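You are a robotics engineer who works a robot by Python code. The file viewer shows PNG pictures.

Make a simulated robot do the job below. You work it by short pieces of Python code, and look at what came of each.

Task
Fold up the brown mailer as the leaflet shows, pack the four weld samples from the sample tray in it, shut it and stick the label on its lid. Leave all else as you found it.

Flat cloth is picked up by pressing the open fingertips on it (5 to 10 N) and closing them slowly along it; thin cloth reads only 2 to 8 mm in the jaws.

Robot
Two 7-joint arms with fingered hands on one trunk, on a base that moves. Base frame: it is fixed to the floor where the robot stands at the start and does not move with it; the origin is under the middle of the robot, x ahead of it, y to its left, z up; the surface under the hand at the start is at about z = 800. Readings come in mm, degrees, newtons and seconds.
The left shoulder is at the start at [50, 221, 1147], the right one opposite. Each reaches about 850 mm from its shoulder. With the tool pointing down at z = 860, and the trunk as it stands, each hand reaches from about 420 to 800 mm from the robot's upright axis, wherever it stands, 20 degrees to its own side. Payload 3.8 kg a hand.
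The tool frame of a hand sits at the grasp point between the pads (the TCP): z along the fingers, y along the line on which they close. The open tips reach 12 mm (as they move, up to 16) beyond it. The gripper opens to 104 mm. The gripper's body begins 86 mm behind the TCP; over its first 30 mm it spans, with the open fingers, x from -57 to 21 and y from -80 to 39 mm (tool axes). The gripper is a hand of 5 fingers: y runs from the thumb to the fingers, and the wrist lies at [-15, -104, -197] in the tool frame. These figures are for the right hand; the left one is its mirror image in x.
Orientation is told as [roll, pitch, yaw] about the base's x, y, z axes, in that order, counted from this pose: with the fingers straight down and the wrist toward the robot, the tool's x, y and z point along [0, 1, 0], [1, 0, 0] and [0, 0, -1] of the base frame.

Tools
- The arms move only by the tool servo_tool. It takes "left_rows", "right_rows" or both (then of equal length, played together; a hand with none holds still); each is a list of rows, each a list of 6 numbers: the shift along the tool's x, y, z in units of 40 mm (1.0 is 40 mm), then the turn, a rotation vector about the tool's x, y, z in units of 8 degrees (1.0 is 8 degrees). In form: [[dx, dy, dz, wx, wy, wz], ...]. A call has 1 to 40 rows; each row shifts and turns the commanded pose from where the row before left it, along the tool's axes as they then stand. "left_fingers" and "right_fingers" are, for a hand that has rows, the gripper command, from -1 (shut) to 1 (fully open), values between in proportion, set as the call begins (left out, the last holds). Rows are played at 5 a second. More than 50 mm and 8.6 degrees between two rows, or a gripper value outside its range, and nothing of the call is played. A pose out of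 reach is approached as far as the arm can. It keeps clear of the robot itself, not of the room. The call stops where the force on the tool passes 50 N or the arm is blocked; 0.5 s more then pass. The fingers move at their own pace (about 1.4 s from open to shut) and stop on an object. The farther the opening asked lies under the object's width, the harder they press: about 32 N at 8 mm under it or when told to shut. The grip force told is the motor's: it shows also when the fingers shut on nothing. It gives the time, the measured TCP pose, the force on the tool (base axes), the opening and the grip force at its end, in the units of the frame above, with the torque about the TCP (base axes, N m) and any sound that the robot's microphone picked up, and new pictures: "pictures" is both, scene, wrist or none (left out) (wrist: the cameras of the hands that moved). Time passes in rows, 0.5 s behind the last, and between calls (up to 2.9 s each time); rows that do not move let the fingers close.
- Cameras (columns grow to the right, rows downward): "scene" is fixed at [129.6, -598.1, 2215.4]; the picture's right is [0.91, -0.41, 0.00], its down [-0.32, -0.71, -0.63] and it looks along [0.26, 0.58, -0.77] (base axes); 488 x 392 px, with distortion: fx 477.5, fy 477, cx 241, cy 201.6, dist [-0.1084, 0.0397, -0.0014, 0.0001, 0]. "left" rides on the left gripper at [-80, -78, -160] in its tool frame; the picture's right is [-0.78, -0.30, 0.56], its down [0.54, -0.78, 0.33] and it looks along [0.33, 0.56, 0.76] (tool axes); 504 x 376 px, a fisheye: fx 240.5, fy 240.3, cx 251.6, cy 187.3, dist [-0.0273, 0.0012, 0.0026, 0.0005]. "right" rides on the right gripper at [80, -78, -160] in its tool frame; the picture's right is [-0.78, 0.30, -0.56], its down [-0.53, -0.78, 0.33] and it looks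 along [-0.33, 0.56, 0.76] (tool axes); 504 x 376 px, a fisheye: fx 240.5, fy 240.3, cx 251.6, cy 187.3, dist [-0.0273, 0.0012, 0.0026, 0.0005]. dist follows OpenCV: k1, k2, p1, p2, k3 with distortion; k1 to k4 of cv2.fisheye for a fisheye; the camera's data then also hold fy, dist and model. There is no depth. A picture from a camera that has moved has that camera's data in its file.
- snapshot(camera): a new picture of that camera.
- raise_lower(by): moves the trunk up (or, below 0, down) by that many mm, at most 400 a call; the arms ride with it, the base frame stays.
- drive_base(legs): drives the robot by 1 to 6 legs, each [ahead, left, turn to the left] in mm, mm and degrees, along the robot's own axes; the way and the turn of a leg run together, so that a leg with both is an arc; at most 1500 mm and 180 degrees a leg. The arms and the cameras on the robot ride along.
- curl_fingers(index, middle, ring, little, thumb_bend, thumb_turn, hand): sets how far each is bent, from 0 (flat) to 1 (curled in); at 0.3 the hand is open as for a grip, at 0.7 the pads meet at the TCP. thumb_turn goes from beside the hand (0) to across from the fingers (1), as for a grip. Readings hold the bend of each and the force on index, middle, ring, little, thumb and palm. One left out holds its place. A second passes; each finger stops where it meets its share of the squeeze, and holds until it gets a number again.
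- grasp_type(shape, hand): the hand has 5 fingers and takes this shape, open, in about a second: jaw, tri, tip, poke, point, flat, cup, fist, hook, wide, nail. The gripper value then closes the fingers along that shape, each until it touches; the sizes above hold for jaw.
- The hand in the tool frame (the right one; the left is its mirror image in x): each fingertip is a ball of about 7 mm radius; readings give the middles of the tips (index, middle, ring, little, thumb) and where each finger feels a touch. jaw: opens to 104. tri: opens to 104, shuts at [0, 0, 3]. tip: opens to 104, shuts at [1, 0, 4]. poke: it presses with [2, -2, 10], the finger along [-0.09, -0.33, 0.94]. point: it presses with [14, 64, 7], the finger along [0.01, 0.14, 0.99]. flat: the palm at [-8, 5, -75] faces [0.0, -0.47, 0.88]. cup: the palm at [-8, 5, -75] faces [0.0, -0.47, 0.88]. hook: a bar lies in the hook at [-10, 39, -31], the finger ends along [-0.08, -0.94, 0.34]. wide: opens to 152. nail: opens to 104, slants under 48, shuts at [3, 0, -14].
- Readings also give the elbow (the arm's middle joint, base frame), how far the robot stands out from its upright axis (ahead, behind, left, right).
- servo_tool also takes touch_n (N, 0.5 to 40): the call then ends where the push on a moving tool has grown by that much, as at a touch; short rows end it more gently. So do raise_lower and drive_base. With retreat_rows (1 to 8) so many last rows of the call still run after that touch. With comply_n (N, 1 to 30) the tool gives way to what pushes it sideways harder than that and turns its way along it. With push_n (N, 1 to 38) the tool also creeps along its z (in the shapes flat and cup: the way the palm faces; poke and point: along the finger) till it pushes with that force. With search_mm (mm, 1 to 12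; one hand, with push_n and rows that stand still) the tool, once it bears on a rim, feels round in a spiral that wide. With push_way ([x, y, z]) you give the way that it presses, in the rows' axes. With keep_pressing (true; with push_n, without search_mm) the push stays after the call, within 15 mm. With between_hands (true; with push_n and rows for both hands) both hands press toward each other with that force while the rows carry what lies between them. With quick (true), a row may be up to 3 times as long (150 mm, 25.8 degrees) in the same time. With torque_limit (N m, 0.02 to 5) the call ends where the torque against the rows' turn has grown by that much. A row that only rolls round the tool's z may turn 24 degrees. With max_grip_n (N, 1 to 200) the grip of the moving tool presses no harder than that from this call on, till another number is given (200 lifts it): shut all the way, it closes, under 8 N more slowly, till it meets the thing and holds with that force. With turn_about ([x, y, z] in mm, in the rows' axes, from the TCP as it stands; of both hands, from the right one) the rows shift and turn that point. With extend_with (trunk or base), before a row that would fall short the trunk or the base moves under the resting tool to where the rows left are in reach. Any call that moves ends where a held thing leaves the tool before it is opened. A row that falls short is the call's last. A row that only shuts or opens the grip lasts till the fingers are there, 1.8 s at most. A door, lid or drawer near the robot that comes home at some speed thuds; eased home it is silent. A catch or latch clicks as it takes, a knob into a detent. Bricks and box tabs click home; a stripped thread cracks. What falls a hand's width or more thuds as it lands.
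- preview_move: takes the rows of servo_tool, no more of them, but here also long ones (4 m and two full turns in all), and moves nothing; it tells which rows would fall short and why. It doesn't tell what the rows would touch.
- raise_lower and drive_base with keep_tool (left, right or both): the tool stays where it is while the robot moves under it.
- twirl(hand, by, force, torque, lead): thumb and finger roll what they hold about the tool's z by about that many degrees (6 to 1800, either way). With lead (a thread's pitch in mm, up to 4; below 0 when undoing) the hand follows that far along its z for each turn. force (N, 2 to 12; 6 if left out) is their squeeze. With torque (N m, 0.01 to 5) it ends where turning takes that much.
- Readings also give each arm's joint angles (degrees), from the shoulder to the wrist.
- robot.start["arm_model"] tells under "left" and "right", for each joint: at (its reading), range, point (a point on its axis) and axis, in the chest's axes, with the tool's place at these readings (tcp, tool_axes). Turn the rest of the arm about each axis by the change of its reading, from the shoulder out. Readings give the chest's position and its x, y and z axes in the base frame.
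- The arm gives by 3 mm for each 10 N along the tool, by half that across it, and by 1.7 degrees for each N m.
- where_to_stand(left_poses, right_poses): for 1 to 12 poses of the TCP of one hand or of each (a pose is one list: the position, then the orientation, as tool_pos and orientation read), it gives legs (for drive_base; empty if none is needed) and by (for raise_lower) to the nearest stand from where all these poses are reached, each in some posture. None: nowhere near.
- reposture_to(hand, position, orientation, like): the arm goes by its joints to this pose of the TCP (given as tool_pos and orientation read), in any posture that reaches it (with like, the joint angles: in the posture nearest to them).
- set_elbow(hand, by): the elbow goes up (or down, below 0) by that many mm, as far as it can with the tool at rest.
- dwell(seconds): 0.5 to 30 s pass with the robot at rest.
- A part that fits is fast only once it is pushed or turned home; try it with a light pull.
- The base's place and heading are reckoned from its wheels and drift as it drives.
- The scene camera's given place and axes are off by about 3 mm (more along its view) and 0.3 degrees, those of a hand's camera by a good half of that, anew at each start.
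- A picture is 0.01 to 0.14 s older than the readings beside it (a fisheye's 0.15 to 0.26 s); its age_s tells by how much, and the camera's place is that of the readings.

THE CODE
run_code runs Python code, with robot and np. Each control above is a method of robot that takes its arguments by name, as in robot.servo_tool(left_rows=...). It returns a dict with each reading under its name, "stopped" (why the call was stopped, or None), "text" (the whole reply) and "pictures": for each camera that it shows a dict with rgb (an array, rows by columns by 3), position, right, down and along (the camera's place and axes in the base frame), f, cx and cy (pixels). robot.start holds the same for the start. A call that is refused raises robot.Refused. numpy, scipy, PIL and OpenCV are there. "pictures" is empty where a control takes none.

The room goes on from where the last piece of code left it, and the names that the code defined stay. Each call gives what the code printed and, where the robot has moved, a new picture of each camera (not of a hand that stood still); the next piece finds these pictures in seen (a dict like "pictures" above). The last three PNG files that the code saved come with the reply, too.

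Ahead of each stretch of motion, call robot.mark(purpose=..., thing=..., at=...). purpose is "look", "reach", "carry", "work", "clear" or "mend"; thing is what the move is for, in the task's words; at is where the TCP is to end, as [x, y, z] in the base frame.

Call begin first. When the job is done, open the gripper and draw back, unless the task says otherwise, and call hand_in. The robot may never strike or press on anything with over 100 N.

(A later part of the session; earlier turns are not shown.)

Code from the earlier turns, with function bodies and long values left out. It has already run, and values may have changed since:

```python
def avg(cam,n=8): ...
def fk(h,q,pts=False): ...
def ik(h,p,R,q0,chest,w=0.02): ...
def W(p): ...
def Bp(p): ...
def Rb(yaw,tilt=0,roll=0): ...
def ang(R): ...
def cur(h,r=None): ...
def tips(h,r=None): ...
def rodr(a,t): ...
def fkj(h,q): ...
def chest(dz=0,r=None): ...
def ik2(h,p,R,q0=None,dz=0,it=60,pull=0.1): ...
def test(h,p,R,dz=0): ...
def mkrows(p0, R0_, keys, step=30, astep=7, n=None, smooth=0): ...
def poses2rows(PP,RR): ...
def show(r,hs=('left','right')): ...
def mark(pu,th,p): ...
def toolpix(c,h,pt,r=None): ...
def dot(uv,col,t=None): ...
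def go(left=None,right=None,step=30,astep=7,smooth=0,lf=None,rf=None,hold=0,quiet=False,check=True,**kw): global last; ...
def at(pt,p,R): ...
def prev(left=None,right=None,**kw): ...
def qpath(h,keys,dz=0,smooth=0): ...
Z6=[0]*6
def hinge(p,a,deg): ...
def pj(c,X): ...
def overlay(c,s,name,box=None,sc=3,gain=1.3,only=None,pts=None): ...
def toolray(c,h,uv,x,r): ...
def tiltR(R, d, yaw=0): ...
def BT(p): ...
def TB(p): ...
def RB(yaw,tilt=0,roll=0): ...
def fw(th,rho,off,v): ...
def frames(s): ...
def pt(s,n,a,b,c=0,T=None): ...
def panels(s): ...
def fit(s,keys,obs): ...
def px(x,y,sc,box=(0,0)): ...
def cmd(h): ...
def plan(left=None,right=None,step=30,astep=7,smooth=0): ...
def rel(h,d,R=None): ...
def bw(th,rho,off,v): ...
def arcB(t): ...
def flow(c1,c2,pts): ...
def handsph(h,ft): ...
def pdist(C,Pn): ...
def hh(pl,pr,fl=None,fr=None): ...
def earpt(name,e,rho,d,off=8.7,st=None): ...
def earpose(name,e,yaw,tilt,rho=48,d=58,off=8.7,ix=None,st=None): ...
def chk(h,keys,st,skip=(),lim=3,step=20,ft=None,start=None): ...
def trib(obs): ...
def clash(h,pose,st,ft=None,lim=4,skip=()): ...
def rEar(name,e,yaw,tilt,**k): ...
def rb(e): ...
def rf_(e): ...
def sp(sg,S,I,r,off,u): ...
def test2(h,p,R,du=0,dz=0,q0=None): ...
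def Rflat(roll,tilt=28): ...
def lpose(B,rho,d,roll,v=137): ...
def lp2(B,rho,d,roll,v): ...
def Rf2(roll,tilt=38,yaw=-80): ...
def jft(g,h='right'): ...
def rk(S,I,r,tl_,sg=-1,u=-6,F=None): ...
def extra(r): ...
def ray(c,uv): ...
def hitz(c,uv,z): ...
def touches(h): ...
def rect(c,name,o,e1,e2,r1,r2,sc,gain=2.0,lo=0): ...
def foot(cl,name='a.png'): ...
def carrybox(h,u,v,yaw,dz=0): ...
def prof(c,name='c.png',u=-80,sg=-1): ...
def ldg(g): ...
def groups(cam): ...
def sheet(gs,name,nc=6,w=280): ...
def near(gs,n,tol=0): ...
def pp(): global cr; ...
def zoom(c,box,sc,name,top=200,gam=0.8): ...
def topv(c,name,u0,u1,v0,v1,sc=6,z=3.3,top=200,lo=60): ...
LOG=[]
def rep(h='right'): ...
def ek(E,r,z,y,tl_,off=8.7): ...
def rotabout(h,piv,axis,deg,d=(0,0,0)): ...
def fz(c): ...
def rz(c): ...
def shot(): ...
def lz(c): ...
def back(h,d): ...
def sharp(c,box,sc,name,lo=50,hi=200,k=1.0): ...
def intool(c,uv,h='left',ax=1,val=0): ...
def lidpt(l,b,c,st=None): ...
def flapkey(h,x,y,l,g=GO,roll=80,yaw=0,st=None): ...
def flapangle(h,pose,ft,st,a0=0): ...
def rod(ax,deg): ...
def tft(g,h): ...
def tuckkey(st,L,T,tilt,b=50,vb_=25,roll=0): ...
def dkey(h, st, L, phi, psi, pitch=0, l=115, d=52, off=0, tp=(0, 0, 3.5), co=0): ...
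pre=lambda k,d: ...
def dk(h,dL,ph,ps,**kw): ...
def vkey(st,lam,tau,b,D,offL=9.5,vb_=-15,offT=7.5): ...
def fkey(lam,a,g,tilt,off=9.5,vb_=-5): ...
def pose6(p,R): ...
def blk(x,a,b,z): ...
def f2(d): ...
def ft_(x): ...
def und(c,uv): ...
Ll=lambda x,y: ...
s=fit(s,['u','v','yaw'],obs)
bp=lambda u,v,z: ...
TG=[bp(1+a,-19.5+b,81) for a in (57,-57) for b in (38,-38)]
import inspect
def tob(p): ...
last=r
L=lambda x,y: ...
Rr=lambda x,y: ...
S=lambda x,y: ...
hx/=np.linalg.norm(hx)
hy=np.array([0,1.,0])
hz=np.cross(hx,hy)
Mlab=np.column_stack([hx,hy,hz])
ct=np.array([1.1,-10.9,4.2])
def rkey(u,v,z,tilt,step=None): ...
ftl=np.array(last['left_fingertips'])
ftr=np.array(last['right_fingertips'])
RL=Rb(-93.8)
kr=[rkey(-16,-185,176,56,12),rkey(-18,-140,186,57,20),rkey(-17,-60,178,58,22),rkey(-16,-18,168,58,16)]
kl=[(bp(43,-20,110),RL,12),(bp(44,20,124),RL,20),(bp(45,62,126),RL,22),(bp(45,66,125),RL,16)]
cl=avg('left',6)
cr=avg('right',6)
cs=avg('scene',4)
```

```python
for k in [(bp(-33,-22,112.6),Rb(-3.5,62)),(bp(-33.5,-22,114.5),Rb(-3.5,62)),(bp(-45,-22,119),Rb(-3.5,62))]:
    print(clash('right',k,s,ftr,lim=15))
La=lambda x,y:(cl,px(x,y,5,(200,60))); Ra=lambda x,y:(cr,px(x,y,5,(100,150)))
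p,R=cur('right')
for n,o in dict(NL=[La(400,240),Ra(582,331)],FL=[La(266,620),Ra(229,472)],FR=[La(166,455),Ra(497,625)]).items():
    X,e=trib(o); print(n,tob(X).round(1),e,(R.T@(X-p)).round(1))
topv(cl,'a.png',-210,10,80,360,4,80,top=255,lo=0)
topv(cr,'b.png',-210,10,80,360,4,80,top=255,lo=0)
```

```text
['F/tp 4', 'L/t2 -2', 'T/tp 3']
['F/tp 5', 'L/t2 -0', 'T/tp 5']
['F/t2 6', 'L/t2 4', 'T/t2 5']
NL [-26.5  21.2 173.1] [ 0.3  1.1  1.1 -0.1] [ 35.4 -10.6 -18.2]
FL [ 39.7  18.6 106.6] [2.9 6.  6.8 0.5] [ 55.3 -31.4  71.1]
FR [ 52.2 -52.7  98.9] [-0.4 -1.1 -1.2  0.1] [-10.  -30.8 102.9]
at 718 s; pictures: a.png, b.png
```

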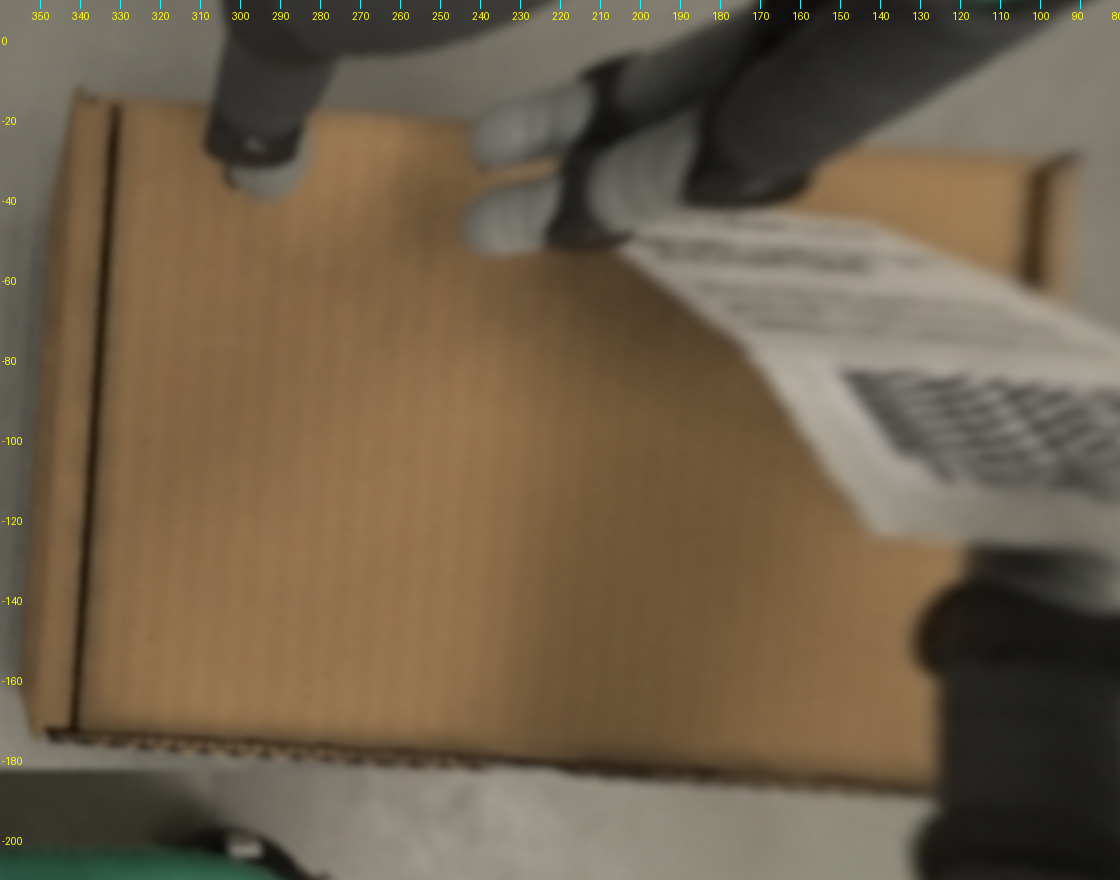

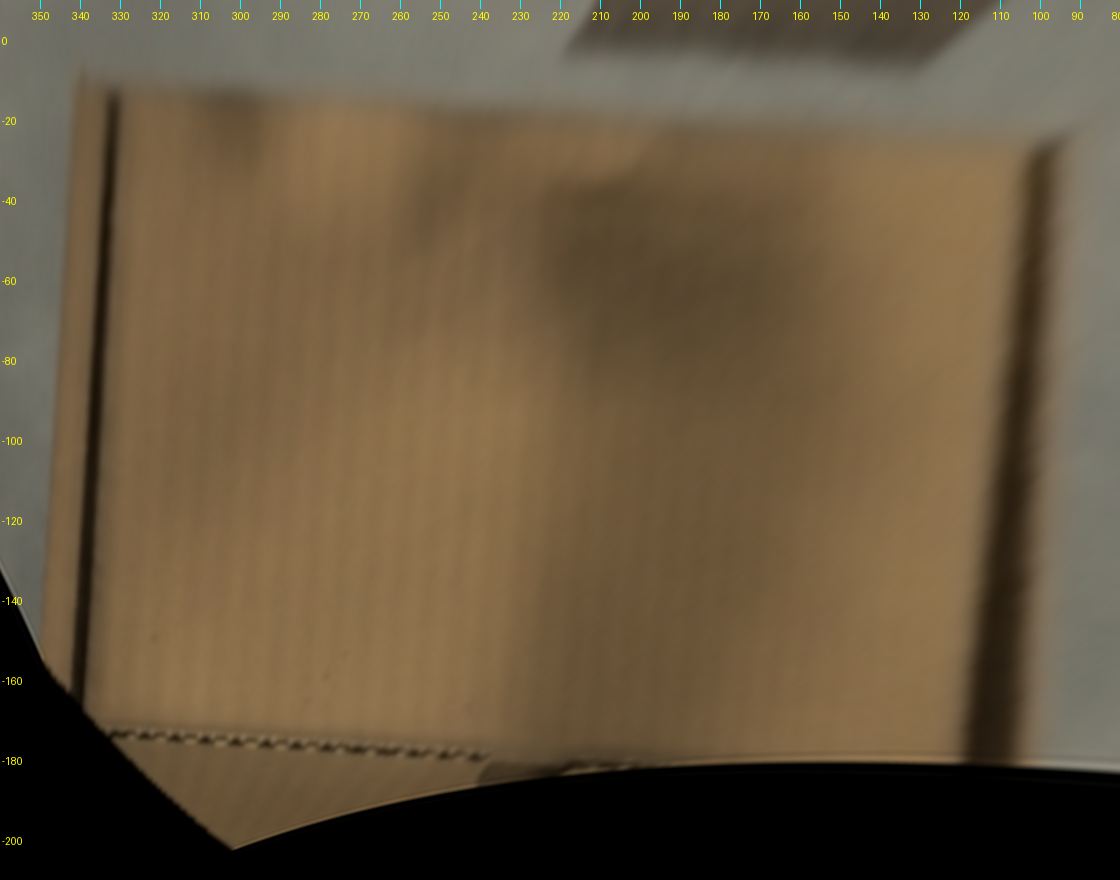

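```python
s['u']=-105.0; s['v']=221.6; s['yaw']=-3.9
TG=[bp(59,18.5,80.5),bp(59,-57.5,80.5),bp(-55,18.5,80.5),bp(-55,-57.5,80.5)]
ftl=np.array(last['left_fingertips']); ftr=np.array(last['right_fingertips']); ct=np.array([-0.5,-11.1,3.2])
kr=[rkey(-9,-21,149,57.5,9),rkey(-26,-21,123,51,9),rkey(-33.5,-21,103,44,7)]
kl=[(bp(48,62,124),RL,20),(bp(42,45,122),RL,20),(bp(24,-20,113),RL,20)]
for a,b in zip(kl,kr): print(hh(a[:2],b[:2],ftl,ftr),clash('right',b[:2],s,ftr,lim=10))
print(hh((bp(23,-20,91),RL),kr[-1][:2],ftl,ftr))
mark('mend','label onto the lid',kr[-1][0])
r=go(right=kr,left=kl,astep=3,touch_n=6)
rep('left');rep('right');print(last['right_touch'])
cl=avg('left',6); cr=avg('right',6)
overlay(cl,s,'a.png',box=(220,100,420,320),sc=5,pts=TG,only=[])
zoom(cr,(100,150,320,340),5,'b.png',top=200)
topv(cl,'c.png',-210,10,80,360,4,80,top=255,lo=0)
```

```text
('i1', 'it', 26) []
('i1', 'i2', 19) []
('ta', 'i1', 14) ['L/t2 5', 'T/t2 10']
('palm', 'm1', 5)
t 723.0 stopped None
left [-82.5 199.2 113.2] [-94.1   0.2  -0.1] F [-0.2  0.4  0.2] gap 34.3 ff [0.2, 0.0, 0.1, 0.2, 0.0, 0.1] q [108, 17, -87, 62, 120, -71, -51]
right [-134.5  202.6  111.9] [ -3.3  44.5 -14.3] F [ 0.4  0.3 -0.3] gap 18.0 ff [0.0, 0.1, 0.0, 0.0, 0.8, 0.1] q [57, 20, -65, 123, -34, -101, 56]
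 [0.57, 0.57, 0.95, 0.96, 0.56, 1.0] [0.2, 0.0, 0.1, 0.2, 0.0, 0.1] gap 34.3 [] F [-0.2  0.4  0.2] TCP [ 24.  -20.9 113.2]
 [0.64, 0.64, 0.95, 0.96, 0.61, 1.0] [0.0, 0.1, 0.0, 0.0, 0.8, 0.1] gap 18.0 [[-37.2, -21.0, 104.4]] F [ 0.4  0.3 -0.3] TCP [-28.2 -20.9 111.9]
[None, None, None, None, [-0.2, -11.7, -1.0]]
at 723 s; pictures: scene, right, left, a.png, b.png, c.png
```

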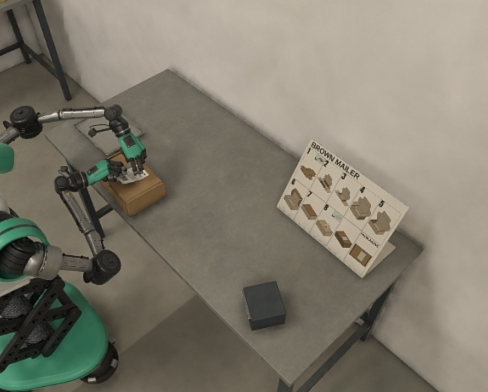

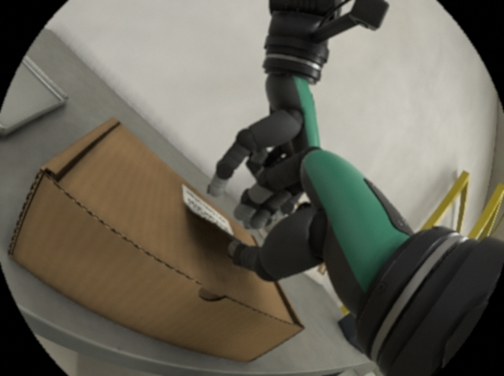

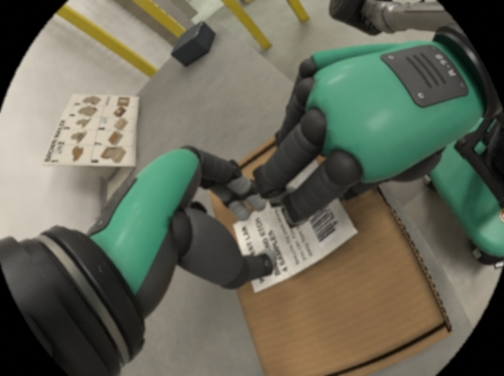

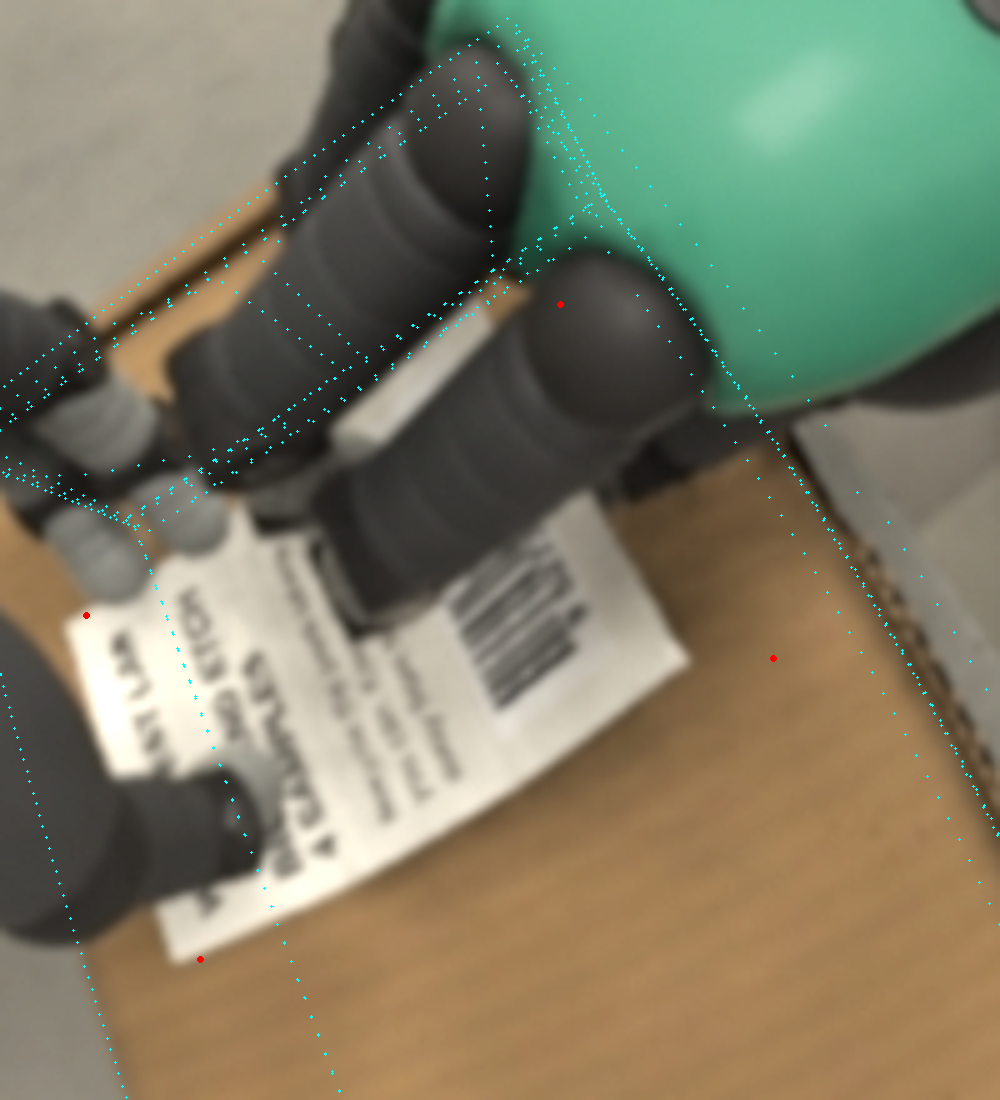

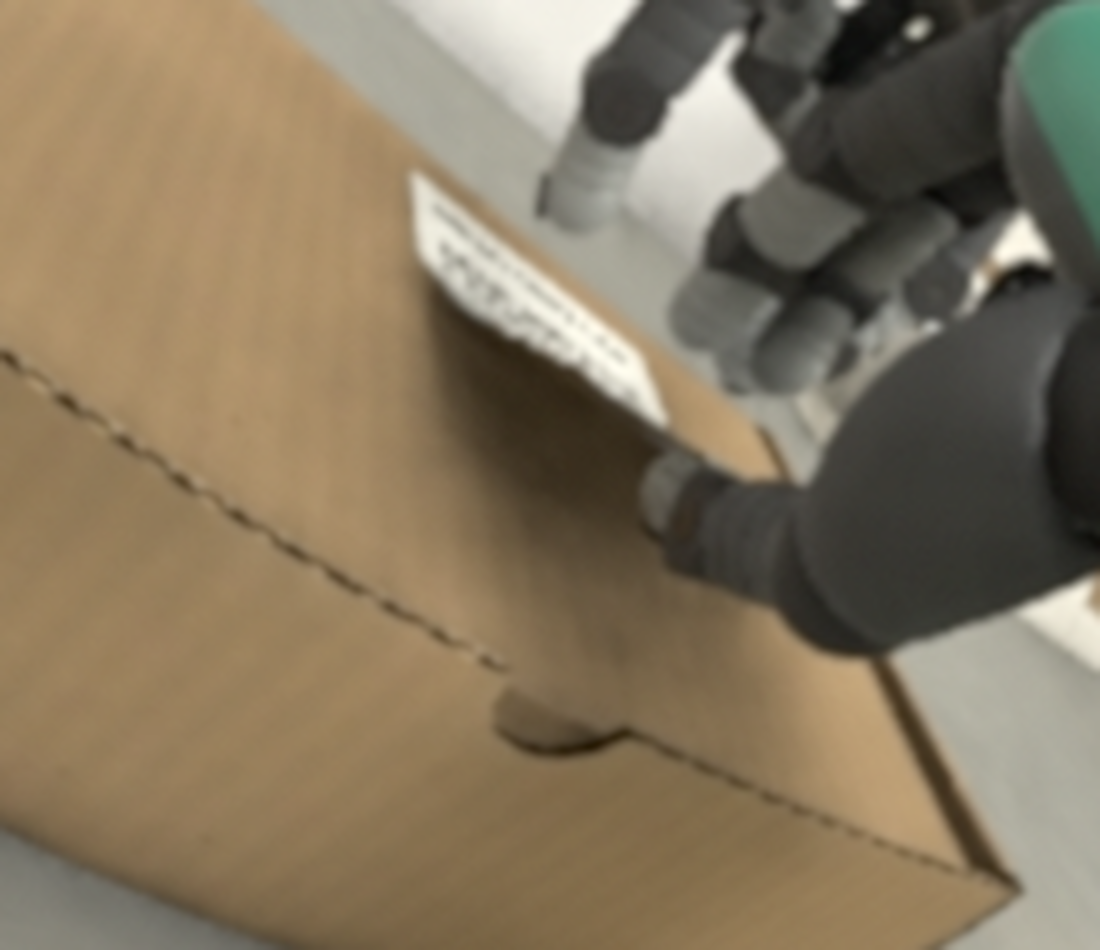

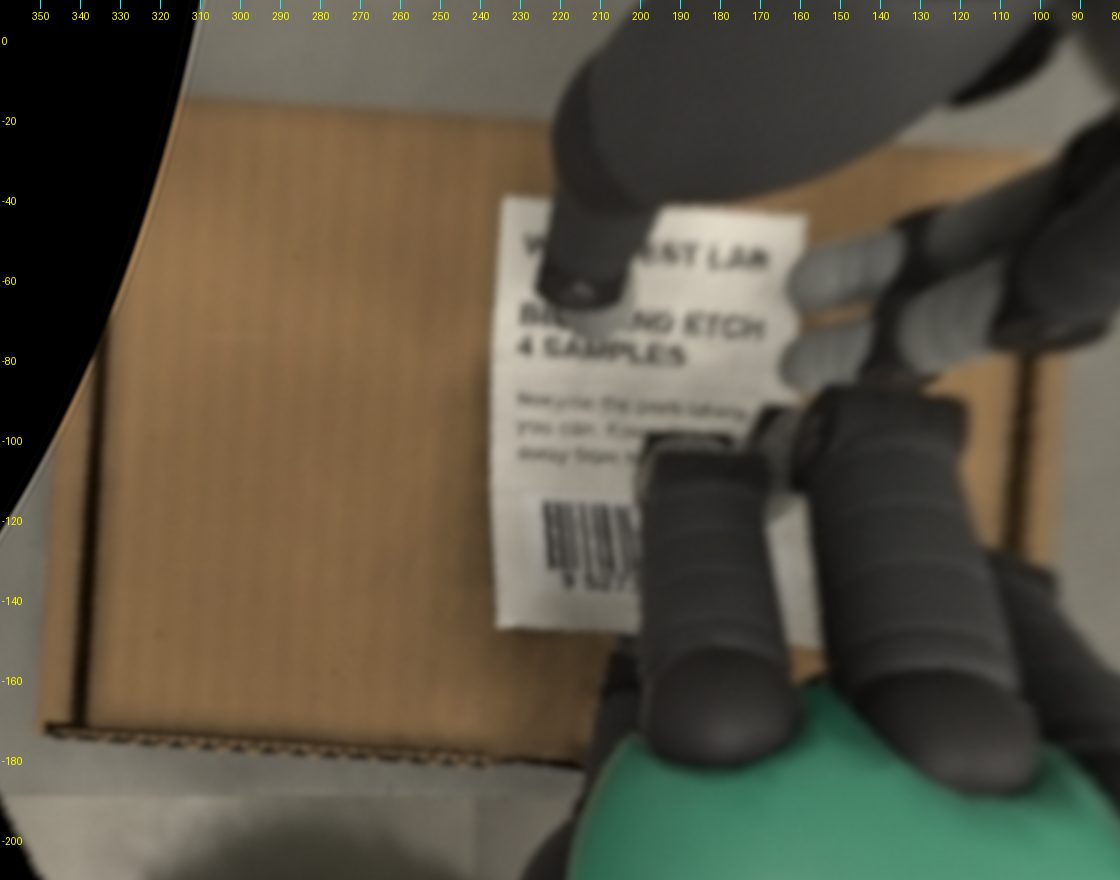

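```python
p=bp(24,-21,92)
mark('work','press the label on the lid',p)
r=go(left=[(bp(24,-21,103),RL,6),(p,RL,3)],touch_n=5)
rep('left');rep('right')
r=robot.servo_tool(left_rows=[Z6]*8,push_n=15,keep_pressing=True); last=r; show(r)
rep('left');rep('right');print(last['right_touch'])
cl=avg('left',6); cr=avg('right',6)
overlay(cl,s,'a.png',box=(220,100,420,320),sc=5,pts=TG,only=[])
zoom(cr,(100,150,320,340),5,'b.png',top=200)
topv(cl,'c.png',-210,10,80,360,4,80,top=255,lo=0)
```

```text
t 724.8 stopped None
left [-81.9 198.3  92.6] [-93.6   0.1  -0.1] F [-0.1 -0.7  4.1] gap 34.9 ff [0.1, 2.2, 0.0, 0.0, 1.1, 0.0] q [108, 17, -90, 63, 120, -68, -52]
 [0.57, 0.57, 0.95, 0.96, 0.56, 1.0] [0.1, 2.2, 0.0, 0.0, 1.1, 0.0] gap 34.9 [[35.6, -43.4, 80.7], [25.3, 5.0, 80.6]] F [-0.1 -0.7  4.1] TCP [ 24.6 -21.6  92.6]
 [0.64, 0.64, 0.95, 0.96, 0.64, 1.0] [0.1, 0.0, 0.1, 0.0, 0.0, 0.0] gap 14.4 [] F [ 0.1 -0.1  0.2] TCP [-27.5 -19.8 111. ]
t 726.9 stopped None
left [-83.  196.5  89.7] [-93.6   0.5   0.3] F [ 0.6 -2.4 13.3] gap 32.1 ff [5.6, 3.3, 0.0, 0.0, 4.9, 0.1] q [107, 17, -89, 63, 120, -67, -52]
right [-135.2  202.9  113.3] [ -3.3  44.5 -14.3] F [ 1.4  0.1 -0.3] gap 13.3 ff [0.0, 0.0, 0.0, 0.0, 0.0, 0.0] q [57, 20, -65, 123, -34, -101, 56]
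  ! left_mean force: [0.46, -0.87, 12.32]
  ! right_mean force: [0.11, -0.03, -0.07]
 [0.59, 0.61, 0.99, 0.99, 0.59, 1.0] [5.6, 3.3, 0.0, 0.0, 4.9, 0.1] gap 32.1 [[16.8, -46.1, 78.7], [36.5, -41.5, 80.0], [18.9, -3.6, 78.4]] F [ 0.2 -1.  12.3] TCP [ 23.7 -23.6  89.7]
 [0.64, 0.64, 0.95, 0.96, 0.65, 1.0] [0.0, 0.0, 0.0, 0.0, 0.0, 0.0] gap 13.3 [] F [ 0.1 -0.1 -0.1] TCP [-28.8 -20.7 113.3]
Traceback (most recent call last):
  File "code327", line 6, in <module>
    rep('left');rep('right');print(last['right_touch'])
                                   ~~~~^^^^^^^^^^^^^^^
KeyError: 'right_touch'
at 727 s; pictures: scene, right, left
```

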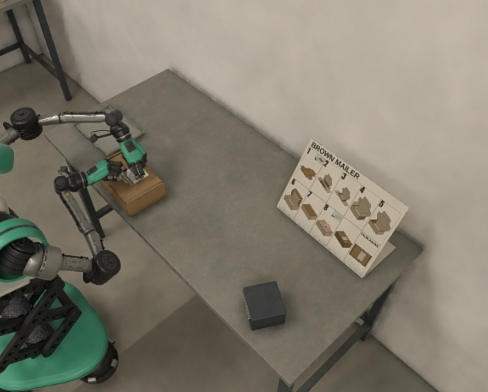

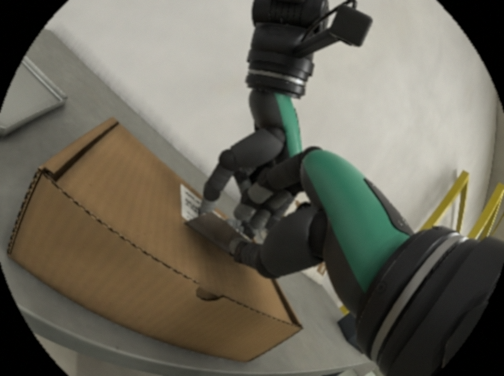

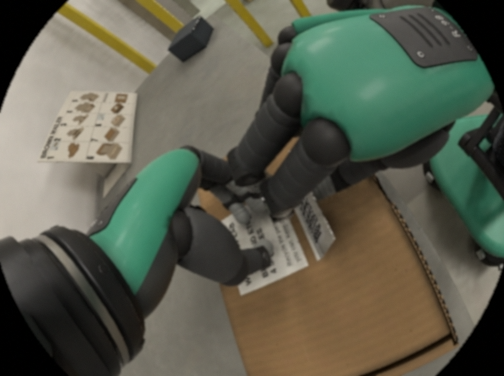

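```python
cl=avg('left',6); cr=avg('right',6)
overlay(cl,s,'a.png',box=(200,140,380,320),sc=6,pts=TG,only=[])
zoom(cr,(150,160,290,280),8,'b.png',top=200)
topv(cl,'c.png',-210,10,80,360,4,80,top=255,lo=0)
```

```text
at 727 s; pictures: a.png, b.png, c.png
```

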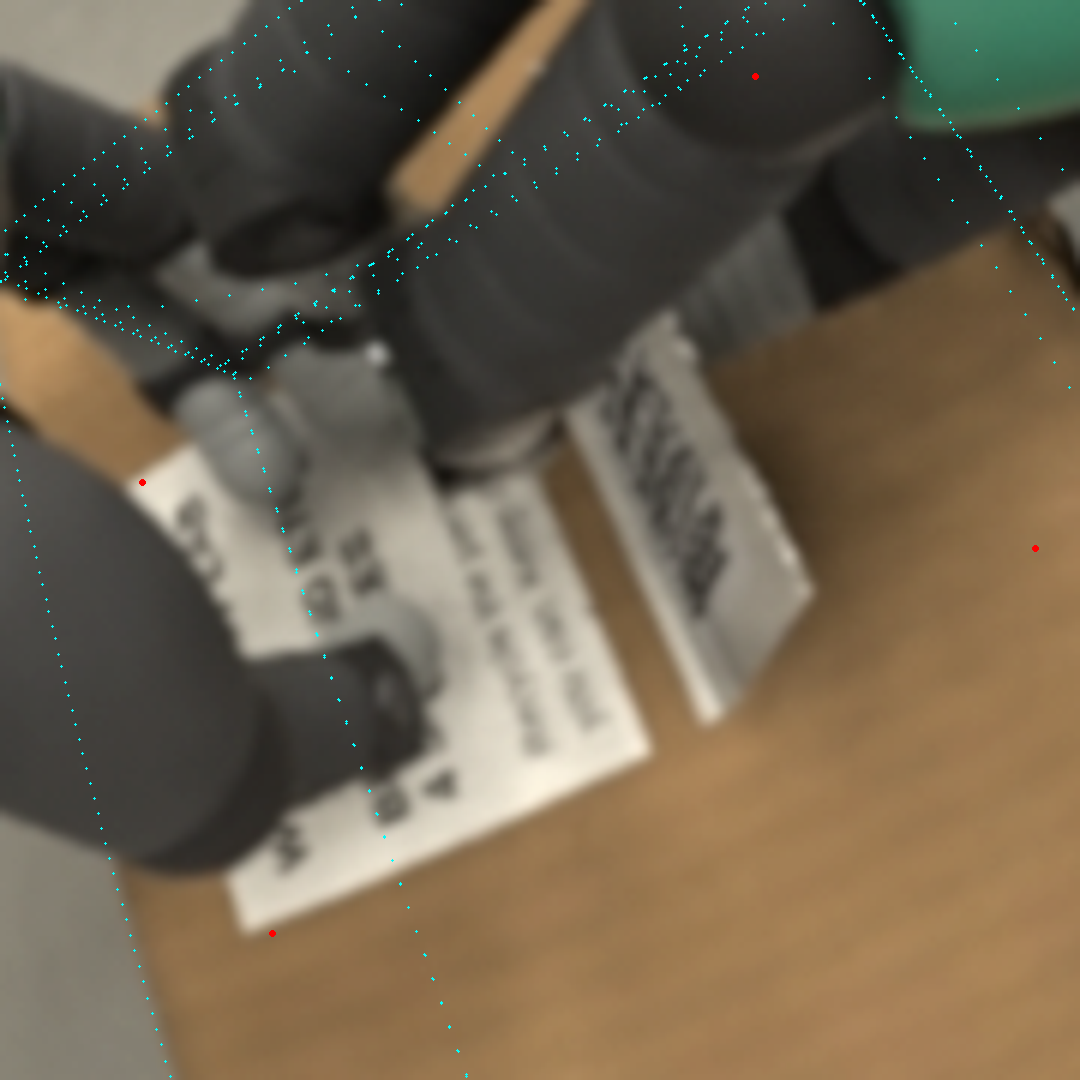

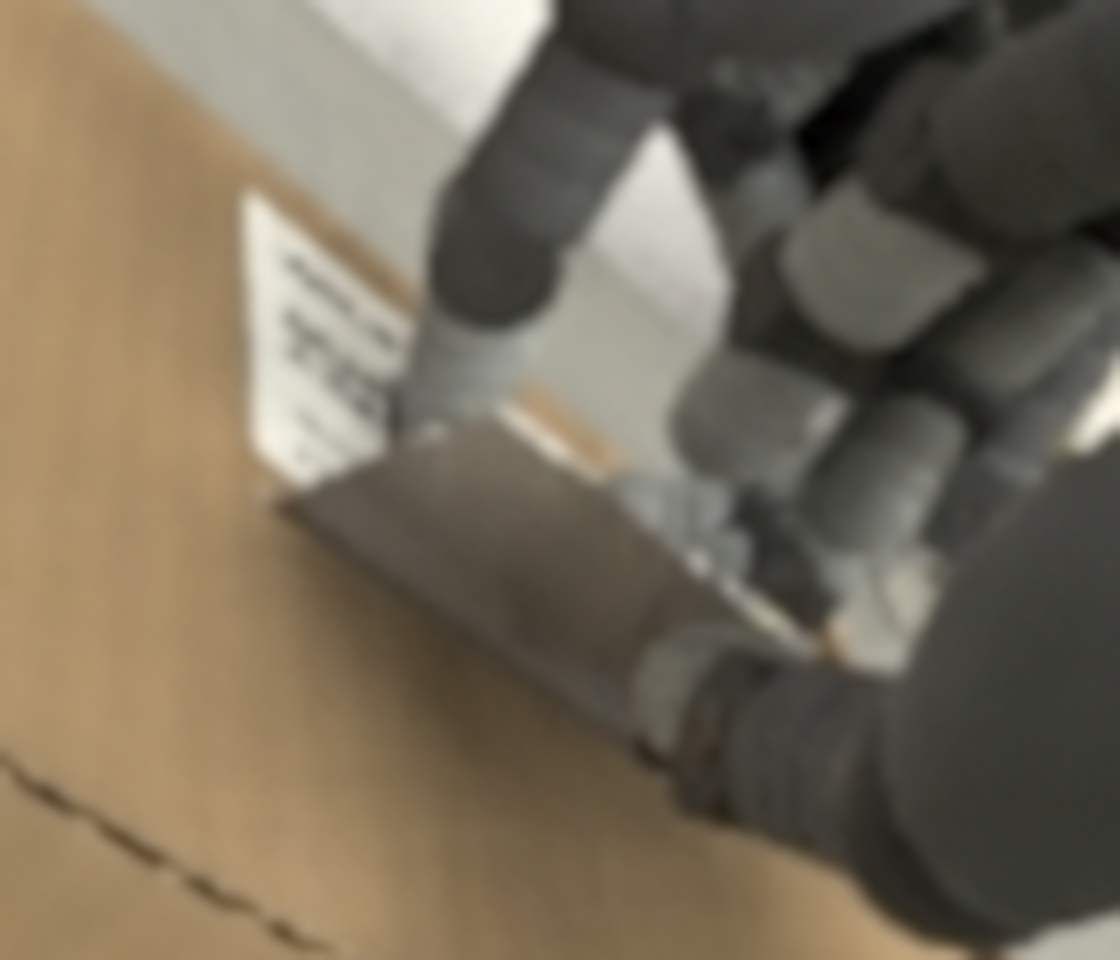

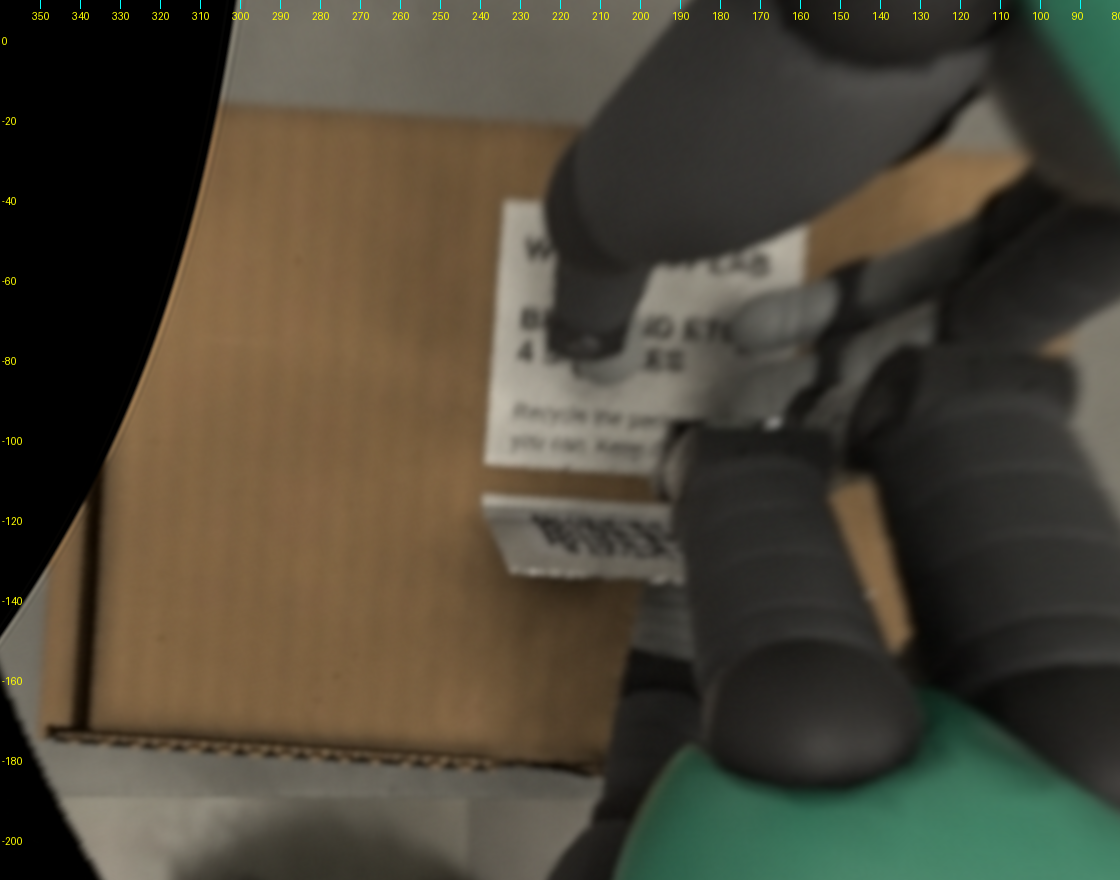

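```python
kr=[rkey(-48,-21,106,44,5),rkey(-68,-24,120,44,6)]
print([clash('right',k[:2],s,ftr,lim=10) for k in kr])
mark('clear','label',kr[-1][0])
r=go(right=kr,touch_n=3)
rep('left');rep('right')
cl=avg('left',6); cr=avg('right',6)
overlay(cl,s,'a.png',box=(200,120,400,320),sc=5,pts=TG,only=[])
zoom(cr,(130,160,290,300),7,'b.png',top=220)
topv(cl,'c.png',-210,10,80,360,4,80,top=255,lo=0)
```

```text
[['F/t2 8', 'L/t2 9', 'T/t2 9'], []]
t 729.7 stopped None
right [-168.9  203.3  130.8] [ -3.7  43.8 -14.3] F [ 0.8  0.2 -0.5] gap 13.3 ff [0.0, 0.0, 0.1, 0.0, 0.0, 0.1] q [52, 16, -62, 128, -40, -104, 48]
 [0.59, 0.59, 0.96, 0.97, 0.58, 1.0] [8.3, 1.6, 0.0, 0.0, 5.1, 0.0] gap 32.5 [[18.2, -46.1, 79.8], [37.4, -43.7, 78.6], [18.2, -1.3, 78.9]] F [ 0.3 -1.3 14.9] TCP [ 24.1 -24.1  90. ]
 [0.64, 0.64, 0.95, 0.96, 0.65, 1.0] [0.0, 0.0, 0.1, 0.0, 0.0, 0.1] gap 13.3 [] F [ 0.8  0.2 -0.5] TCP [-62.5 -22.6 130.8]
at 730 s; pictures: scene, right, a.png, b.png, c.png
```

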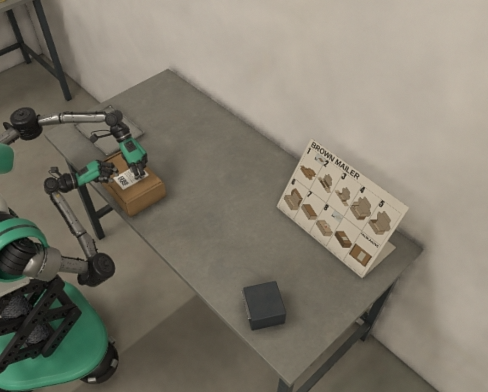

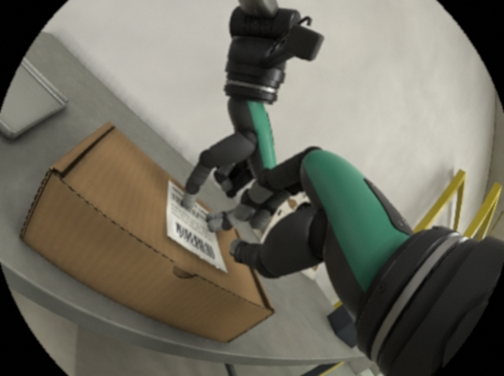

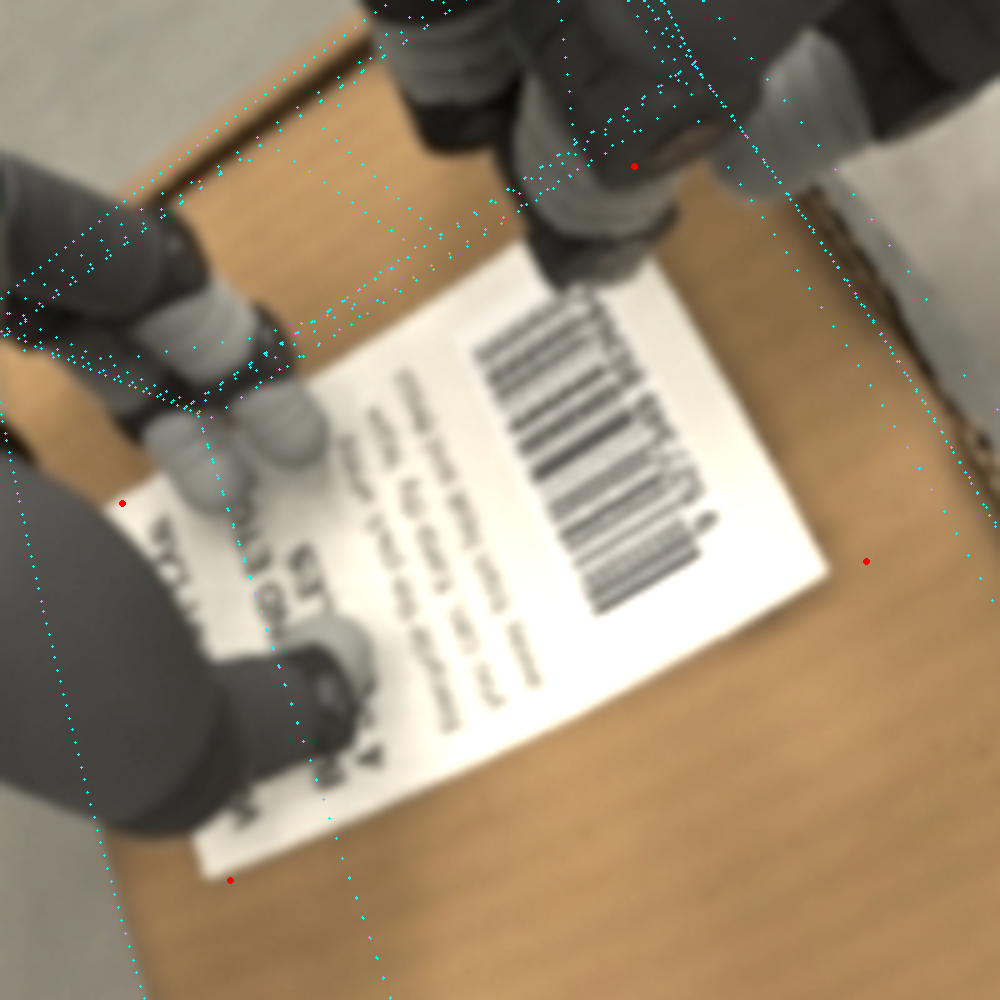

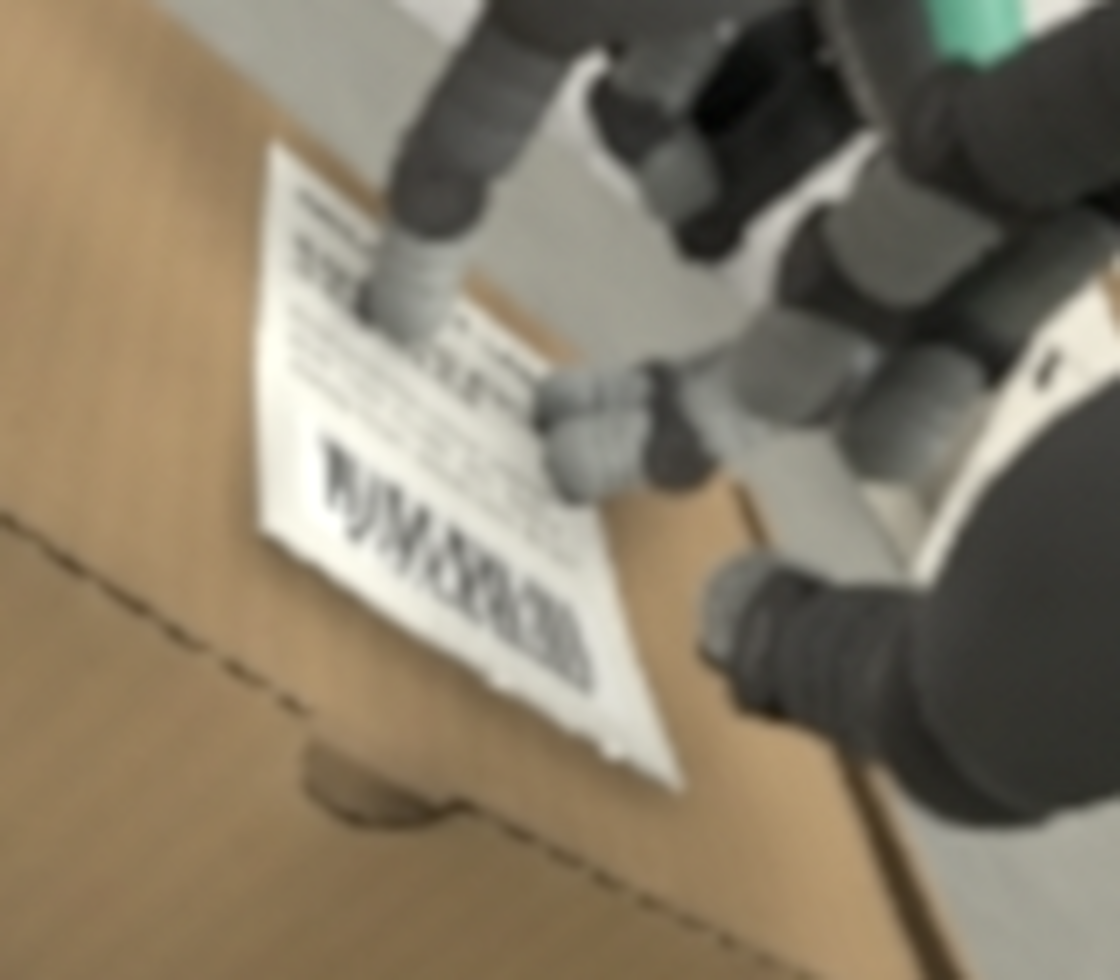

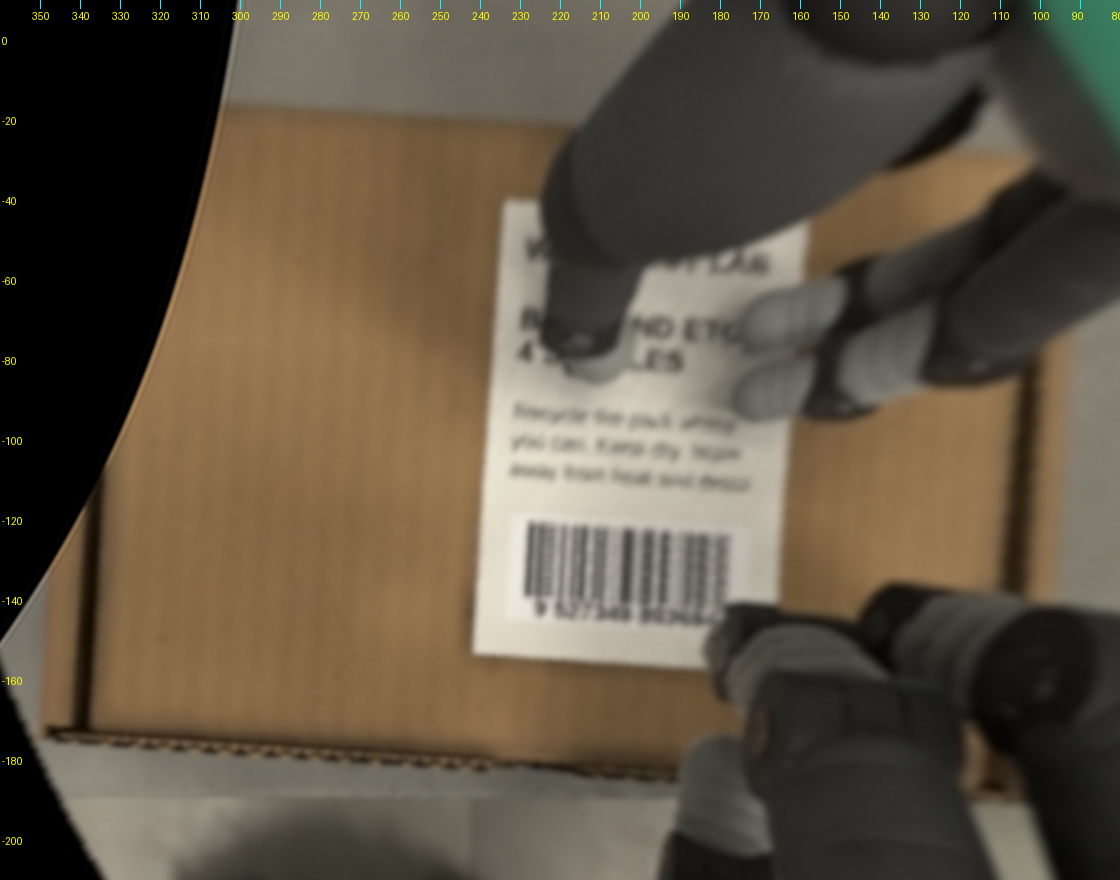

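```python
ftl=np.array(last['left_fingertips']); ftr=np.array(last['right_fingertips'])
kr=[(bp(-66,-55,152),Rb(-3.8,45,-12),18),(bp(-55,-130,172),Rb(-3.8,46,-6),28),(bp(-20,-220,180),Rb(-3.8,46,0),30)]
kl=[(bp(24,-23,104),RL,10),(bp(2,-22,112),RL,12),(bp(-31,-21,107),RL,12)]
for a,b in zip(kl,kr): print(hh(a[:2],b[:2],ftl,ftr),clash('right',b[:2],s,ftr,lim=10))
mark('reach','label, its raised end',kl[-1][0])
r=go(right=kr,left=kl)
p=bp(-31,-21,92)
mark('work','press the label on the lid',p)
r=go(left=[(p,RL,4)],touch_n=5)
rep('left')
r=robot.servo_tool(left_rows=[Z6]*8,push_n=14); last=r; show(r)
rep('left')
cl=avg('left',6); cr=avg('right',6)
overlay(cl,s,'a.png',box=(180,120,400,340),sc=5,pts=TG,only=[])
zoom(cr,(0,130,200,350),5,'b.png',top=220)
topv(cl,'c.png',-210,10,80,360,4,80,top=255,lo=0)
```

```text
('i0', 'm2', 37) []
('i1', 'it', 57) []
('m1', 't2', 123) []
Traceback (most recent call last):
  File "code330", line 6, in <module>
    r=go(right=kr,left=kl)
  File "code13", line 7, in go
    if 'fall short' in t and 'would fall short' in t: raise RuntimeError(t)
                                                      ^^^^^^^^^^^^^^^^^^^^^
RuntimeError: right hand would fall short: row 5, 6, 7, 8, 9 (row 5: joint 4 at its end (1 is at the shoulder); short by 9.0 mm and 1.0 degrees; the last pose is in reach with the trunk moved by 50.0 mm; with extend_with the robot looks for a place from which the rows are in reach)
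left fingertips at the last pose, as now bent (base frame): [[216.0, 648.0, 904.0], [233.0, 651.0, 904.0], [241.0, 682.0, 965.0], [253.0, 686.0, 970.0], [213.0, 688.0, 906.0]]
right fingertips at the last pose, as now bent (base frame): [[290.0, 492.0, 987.0], [295.0, 475.0, 987.0], [243.0, 445.0, 1013.0], [241.0, 433.0, 1017.0], [272.0, 477.0, 966.0]]
at 730 s; pictures: scene
```

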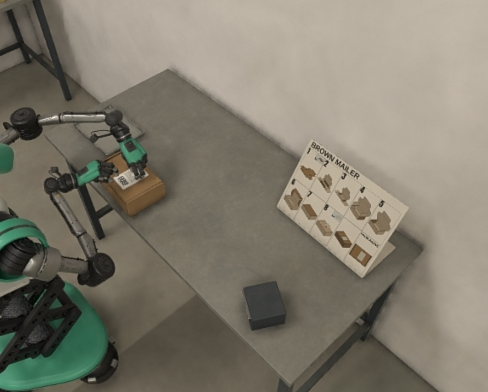

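```python
kr=[(bp(-62,-60,148),Rb(-3.8,45,-14),18),(bp(-32,-140,156),Rb(-3.8,48,-12),28),(bp(15,-225,160),Rb(-3.8,50,-8),30)]
kl=[(bp(24,-23,104),RL,10),(bp(6,-22,112),RL,12),(bp(-31,-21,107),RL,12)]
for a,b in zip(kl,kr): print(hh(a[:2],b[:2],ftl,ftr),clash('right',b[:2],s,ftr,lim=10))
mark('reach','label, its raised end',kl[-1][0])
r=go(right=kr,left=kl)
p=bp(-31,-21,92)
mark('work','press the label on the lid',p)
r=go(left=[(p,RL,4)],touch_n=5)
rep('left')
r=robot.servo_tool(left_rows=[Z6]*8,push_n=14); last=r; show(r)
rep('left')
cl=avg('left',6); cr=avg('right',6)
overlay(cl,s,'a.png',box=(180,120,400,340),sc=5,pts=TG,only=[])
zoom(cr,(0,100,200,320),5,'b.png',top=220)
topv(cl,'c.png',-210,10,80,360,4,80,top=255,lo=0)
```

```text
('i0', 'i2', 34) []
('m1', 'it', 53) []
('i0', 'cam', 97) []
t 732.0 stopped None
left [-137.1  202.2  107.4] [-93.9  -0.7  -0.2] F [ 0.6 -0.3 -0.8] gap 32.5 ff [0.0, 0.0, 0.1, 0.0, 0.0, 0.0] q [110, 26, -90, 82, 118, -65, -42]
right [-105.9   -4.2  159.1] [-4.1 49.6 -7.7] F [-0.5  0.5  0.3] gap 13.2 ff [0.0, 0.0, 0.1, 0.1, 0.0, 0.0] q [30, 54, -22, 138, -12, -67, 58]
t 733.3 stopped None
left [-137.8  200.9   90.3] [-93.8   0.2  -0.3] F [-0.8  0.2  0. ] gap 32.5 ff [0.0, 0.0, 0.0, 0.0, 0.1, 0.1] q [108, 26, -90, 82, 118, -63, -42]
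 [0.57, 0.58, 0.95, 0.96, 0.58, 1.0] [0.0, 0.0, 0.0, 0.0, 0.1, 0.1] gap 32.5 [] F [-0.8  0.2  0. ] TCP [-31.3 -22.9  90.3]
t 735.4 stopped None
left [-137.3  200.9   89. ] [-93.8   0.3   0.1] F [ 0.1  2.4 12. ] gap 35.8 ff [0.8, 4.0, 0.1, 0.0, 7.6, 0.0] q [108, 26, -90, 82, 117, -63, -43]
right [-105.9   -2.7  160.8] [-4.  49.7 -7.8] F [0.1 1.  0.7] gap 13.2 ff [0.0, 0.0, 0.0, 0.0, 0.0, 0.0] q [30, 54, -22, 138, -13, -67, 58]
  ! left_mean force: [-0.1, 1.03, 12.42]
  ! right_mean force: [-0.03, 0.06, -0.11]
 [0.57, 0.58, 0.95, 0.96, 0.55, 1.0] [0.8, 4.0, 0.1, 0.0, 7.6, 0.0] gap 35.8 [[-36.6, -47.5, 77.4], [-18.4, -44.7, 78.4], [-35.6, 6.8, 77.7]] F [ 0.2  1.  12.4] TCP [-30.8 -22.8  89. ]
at 735 s; pictures: scene, right, left, a.png, b.png, c.png
```

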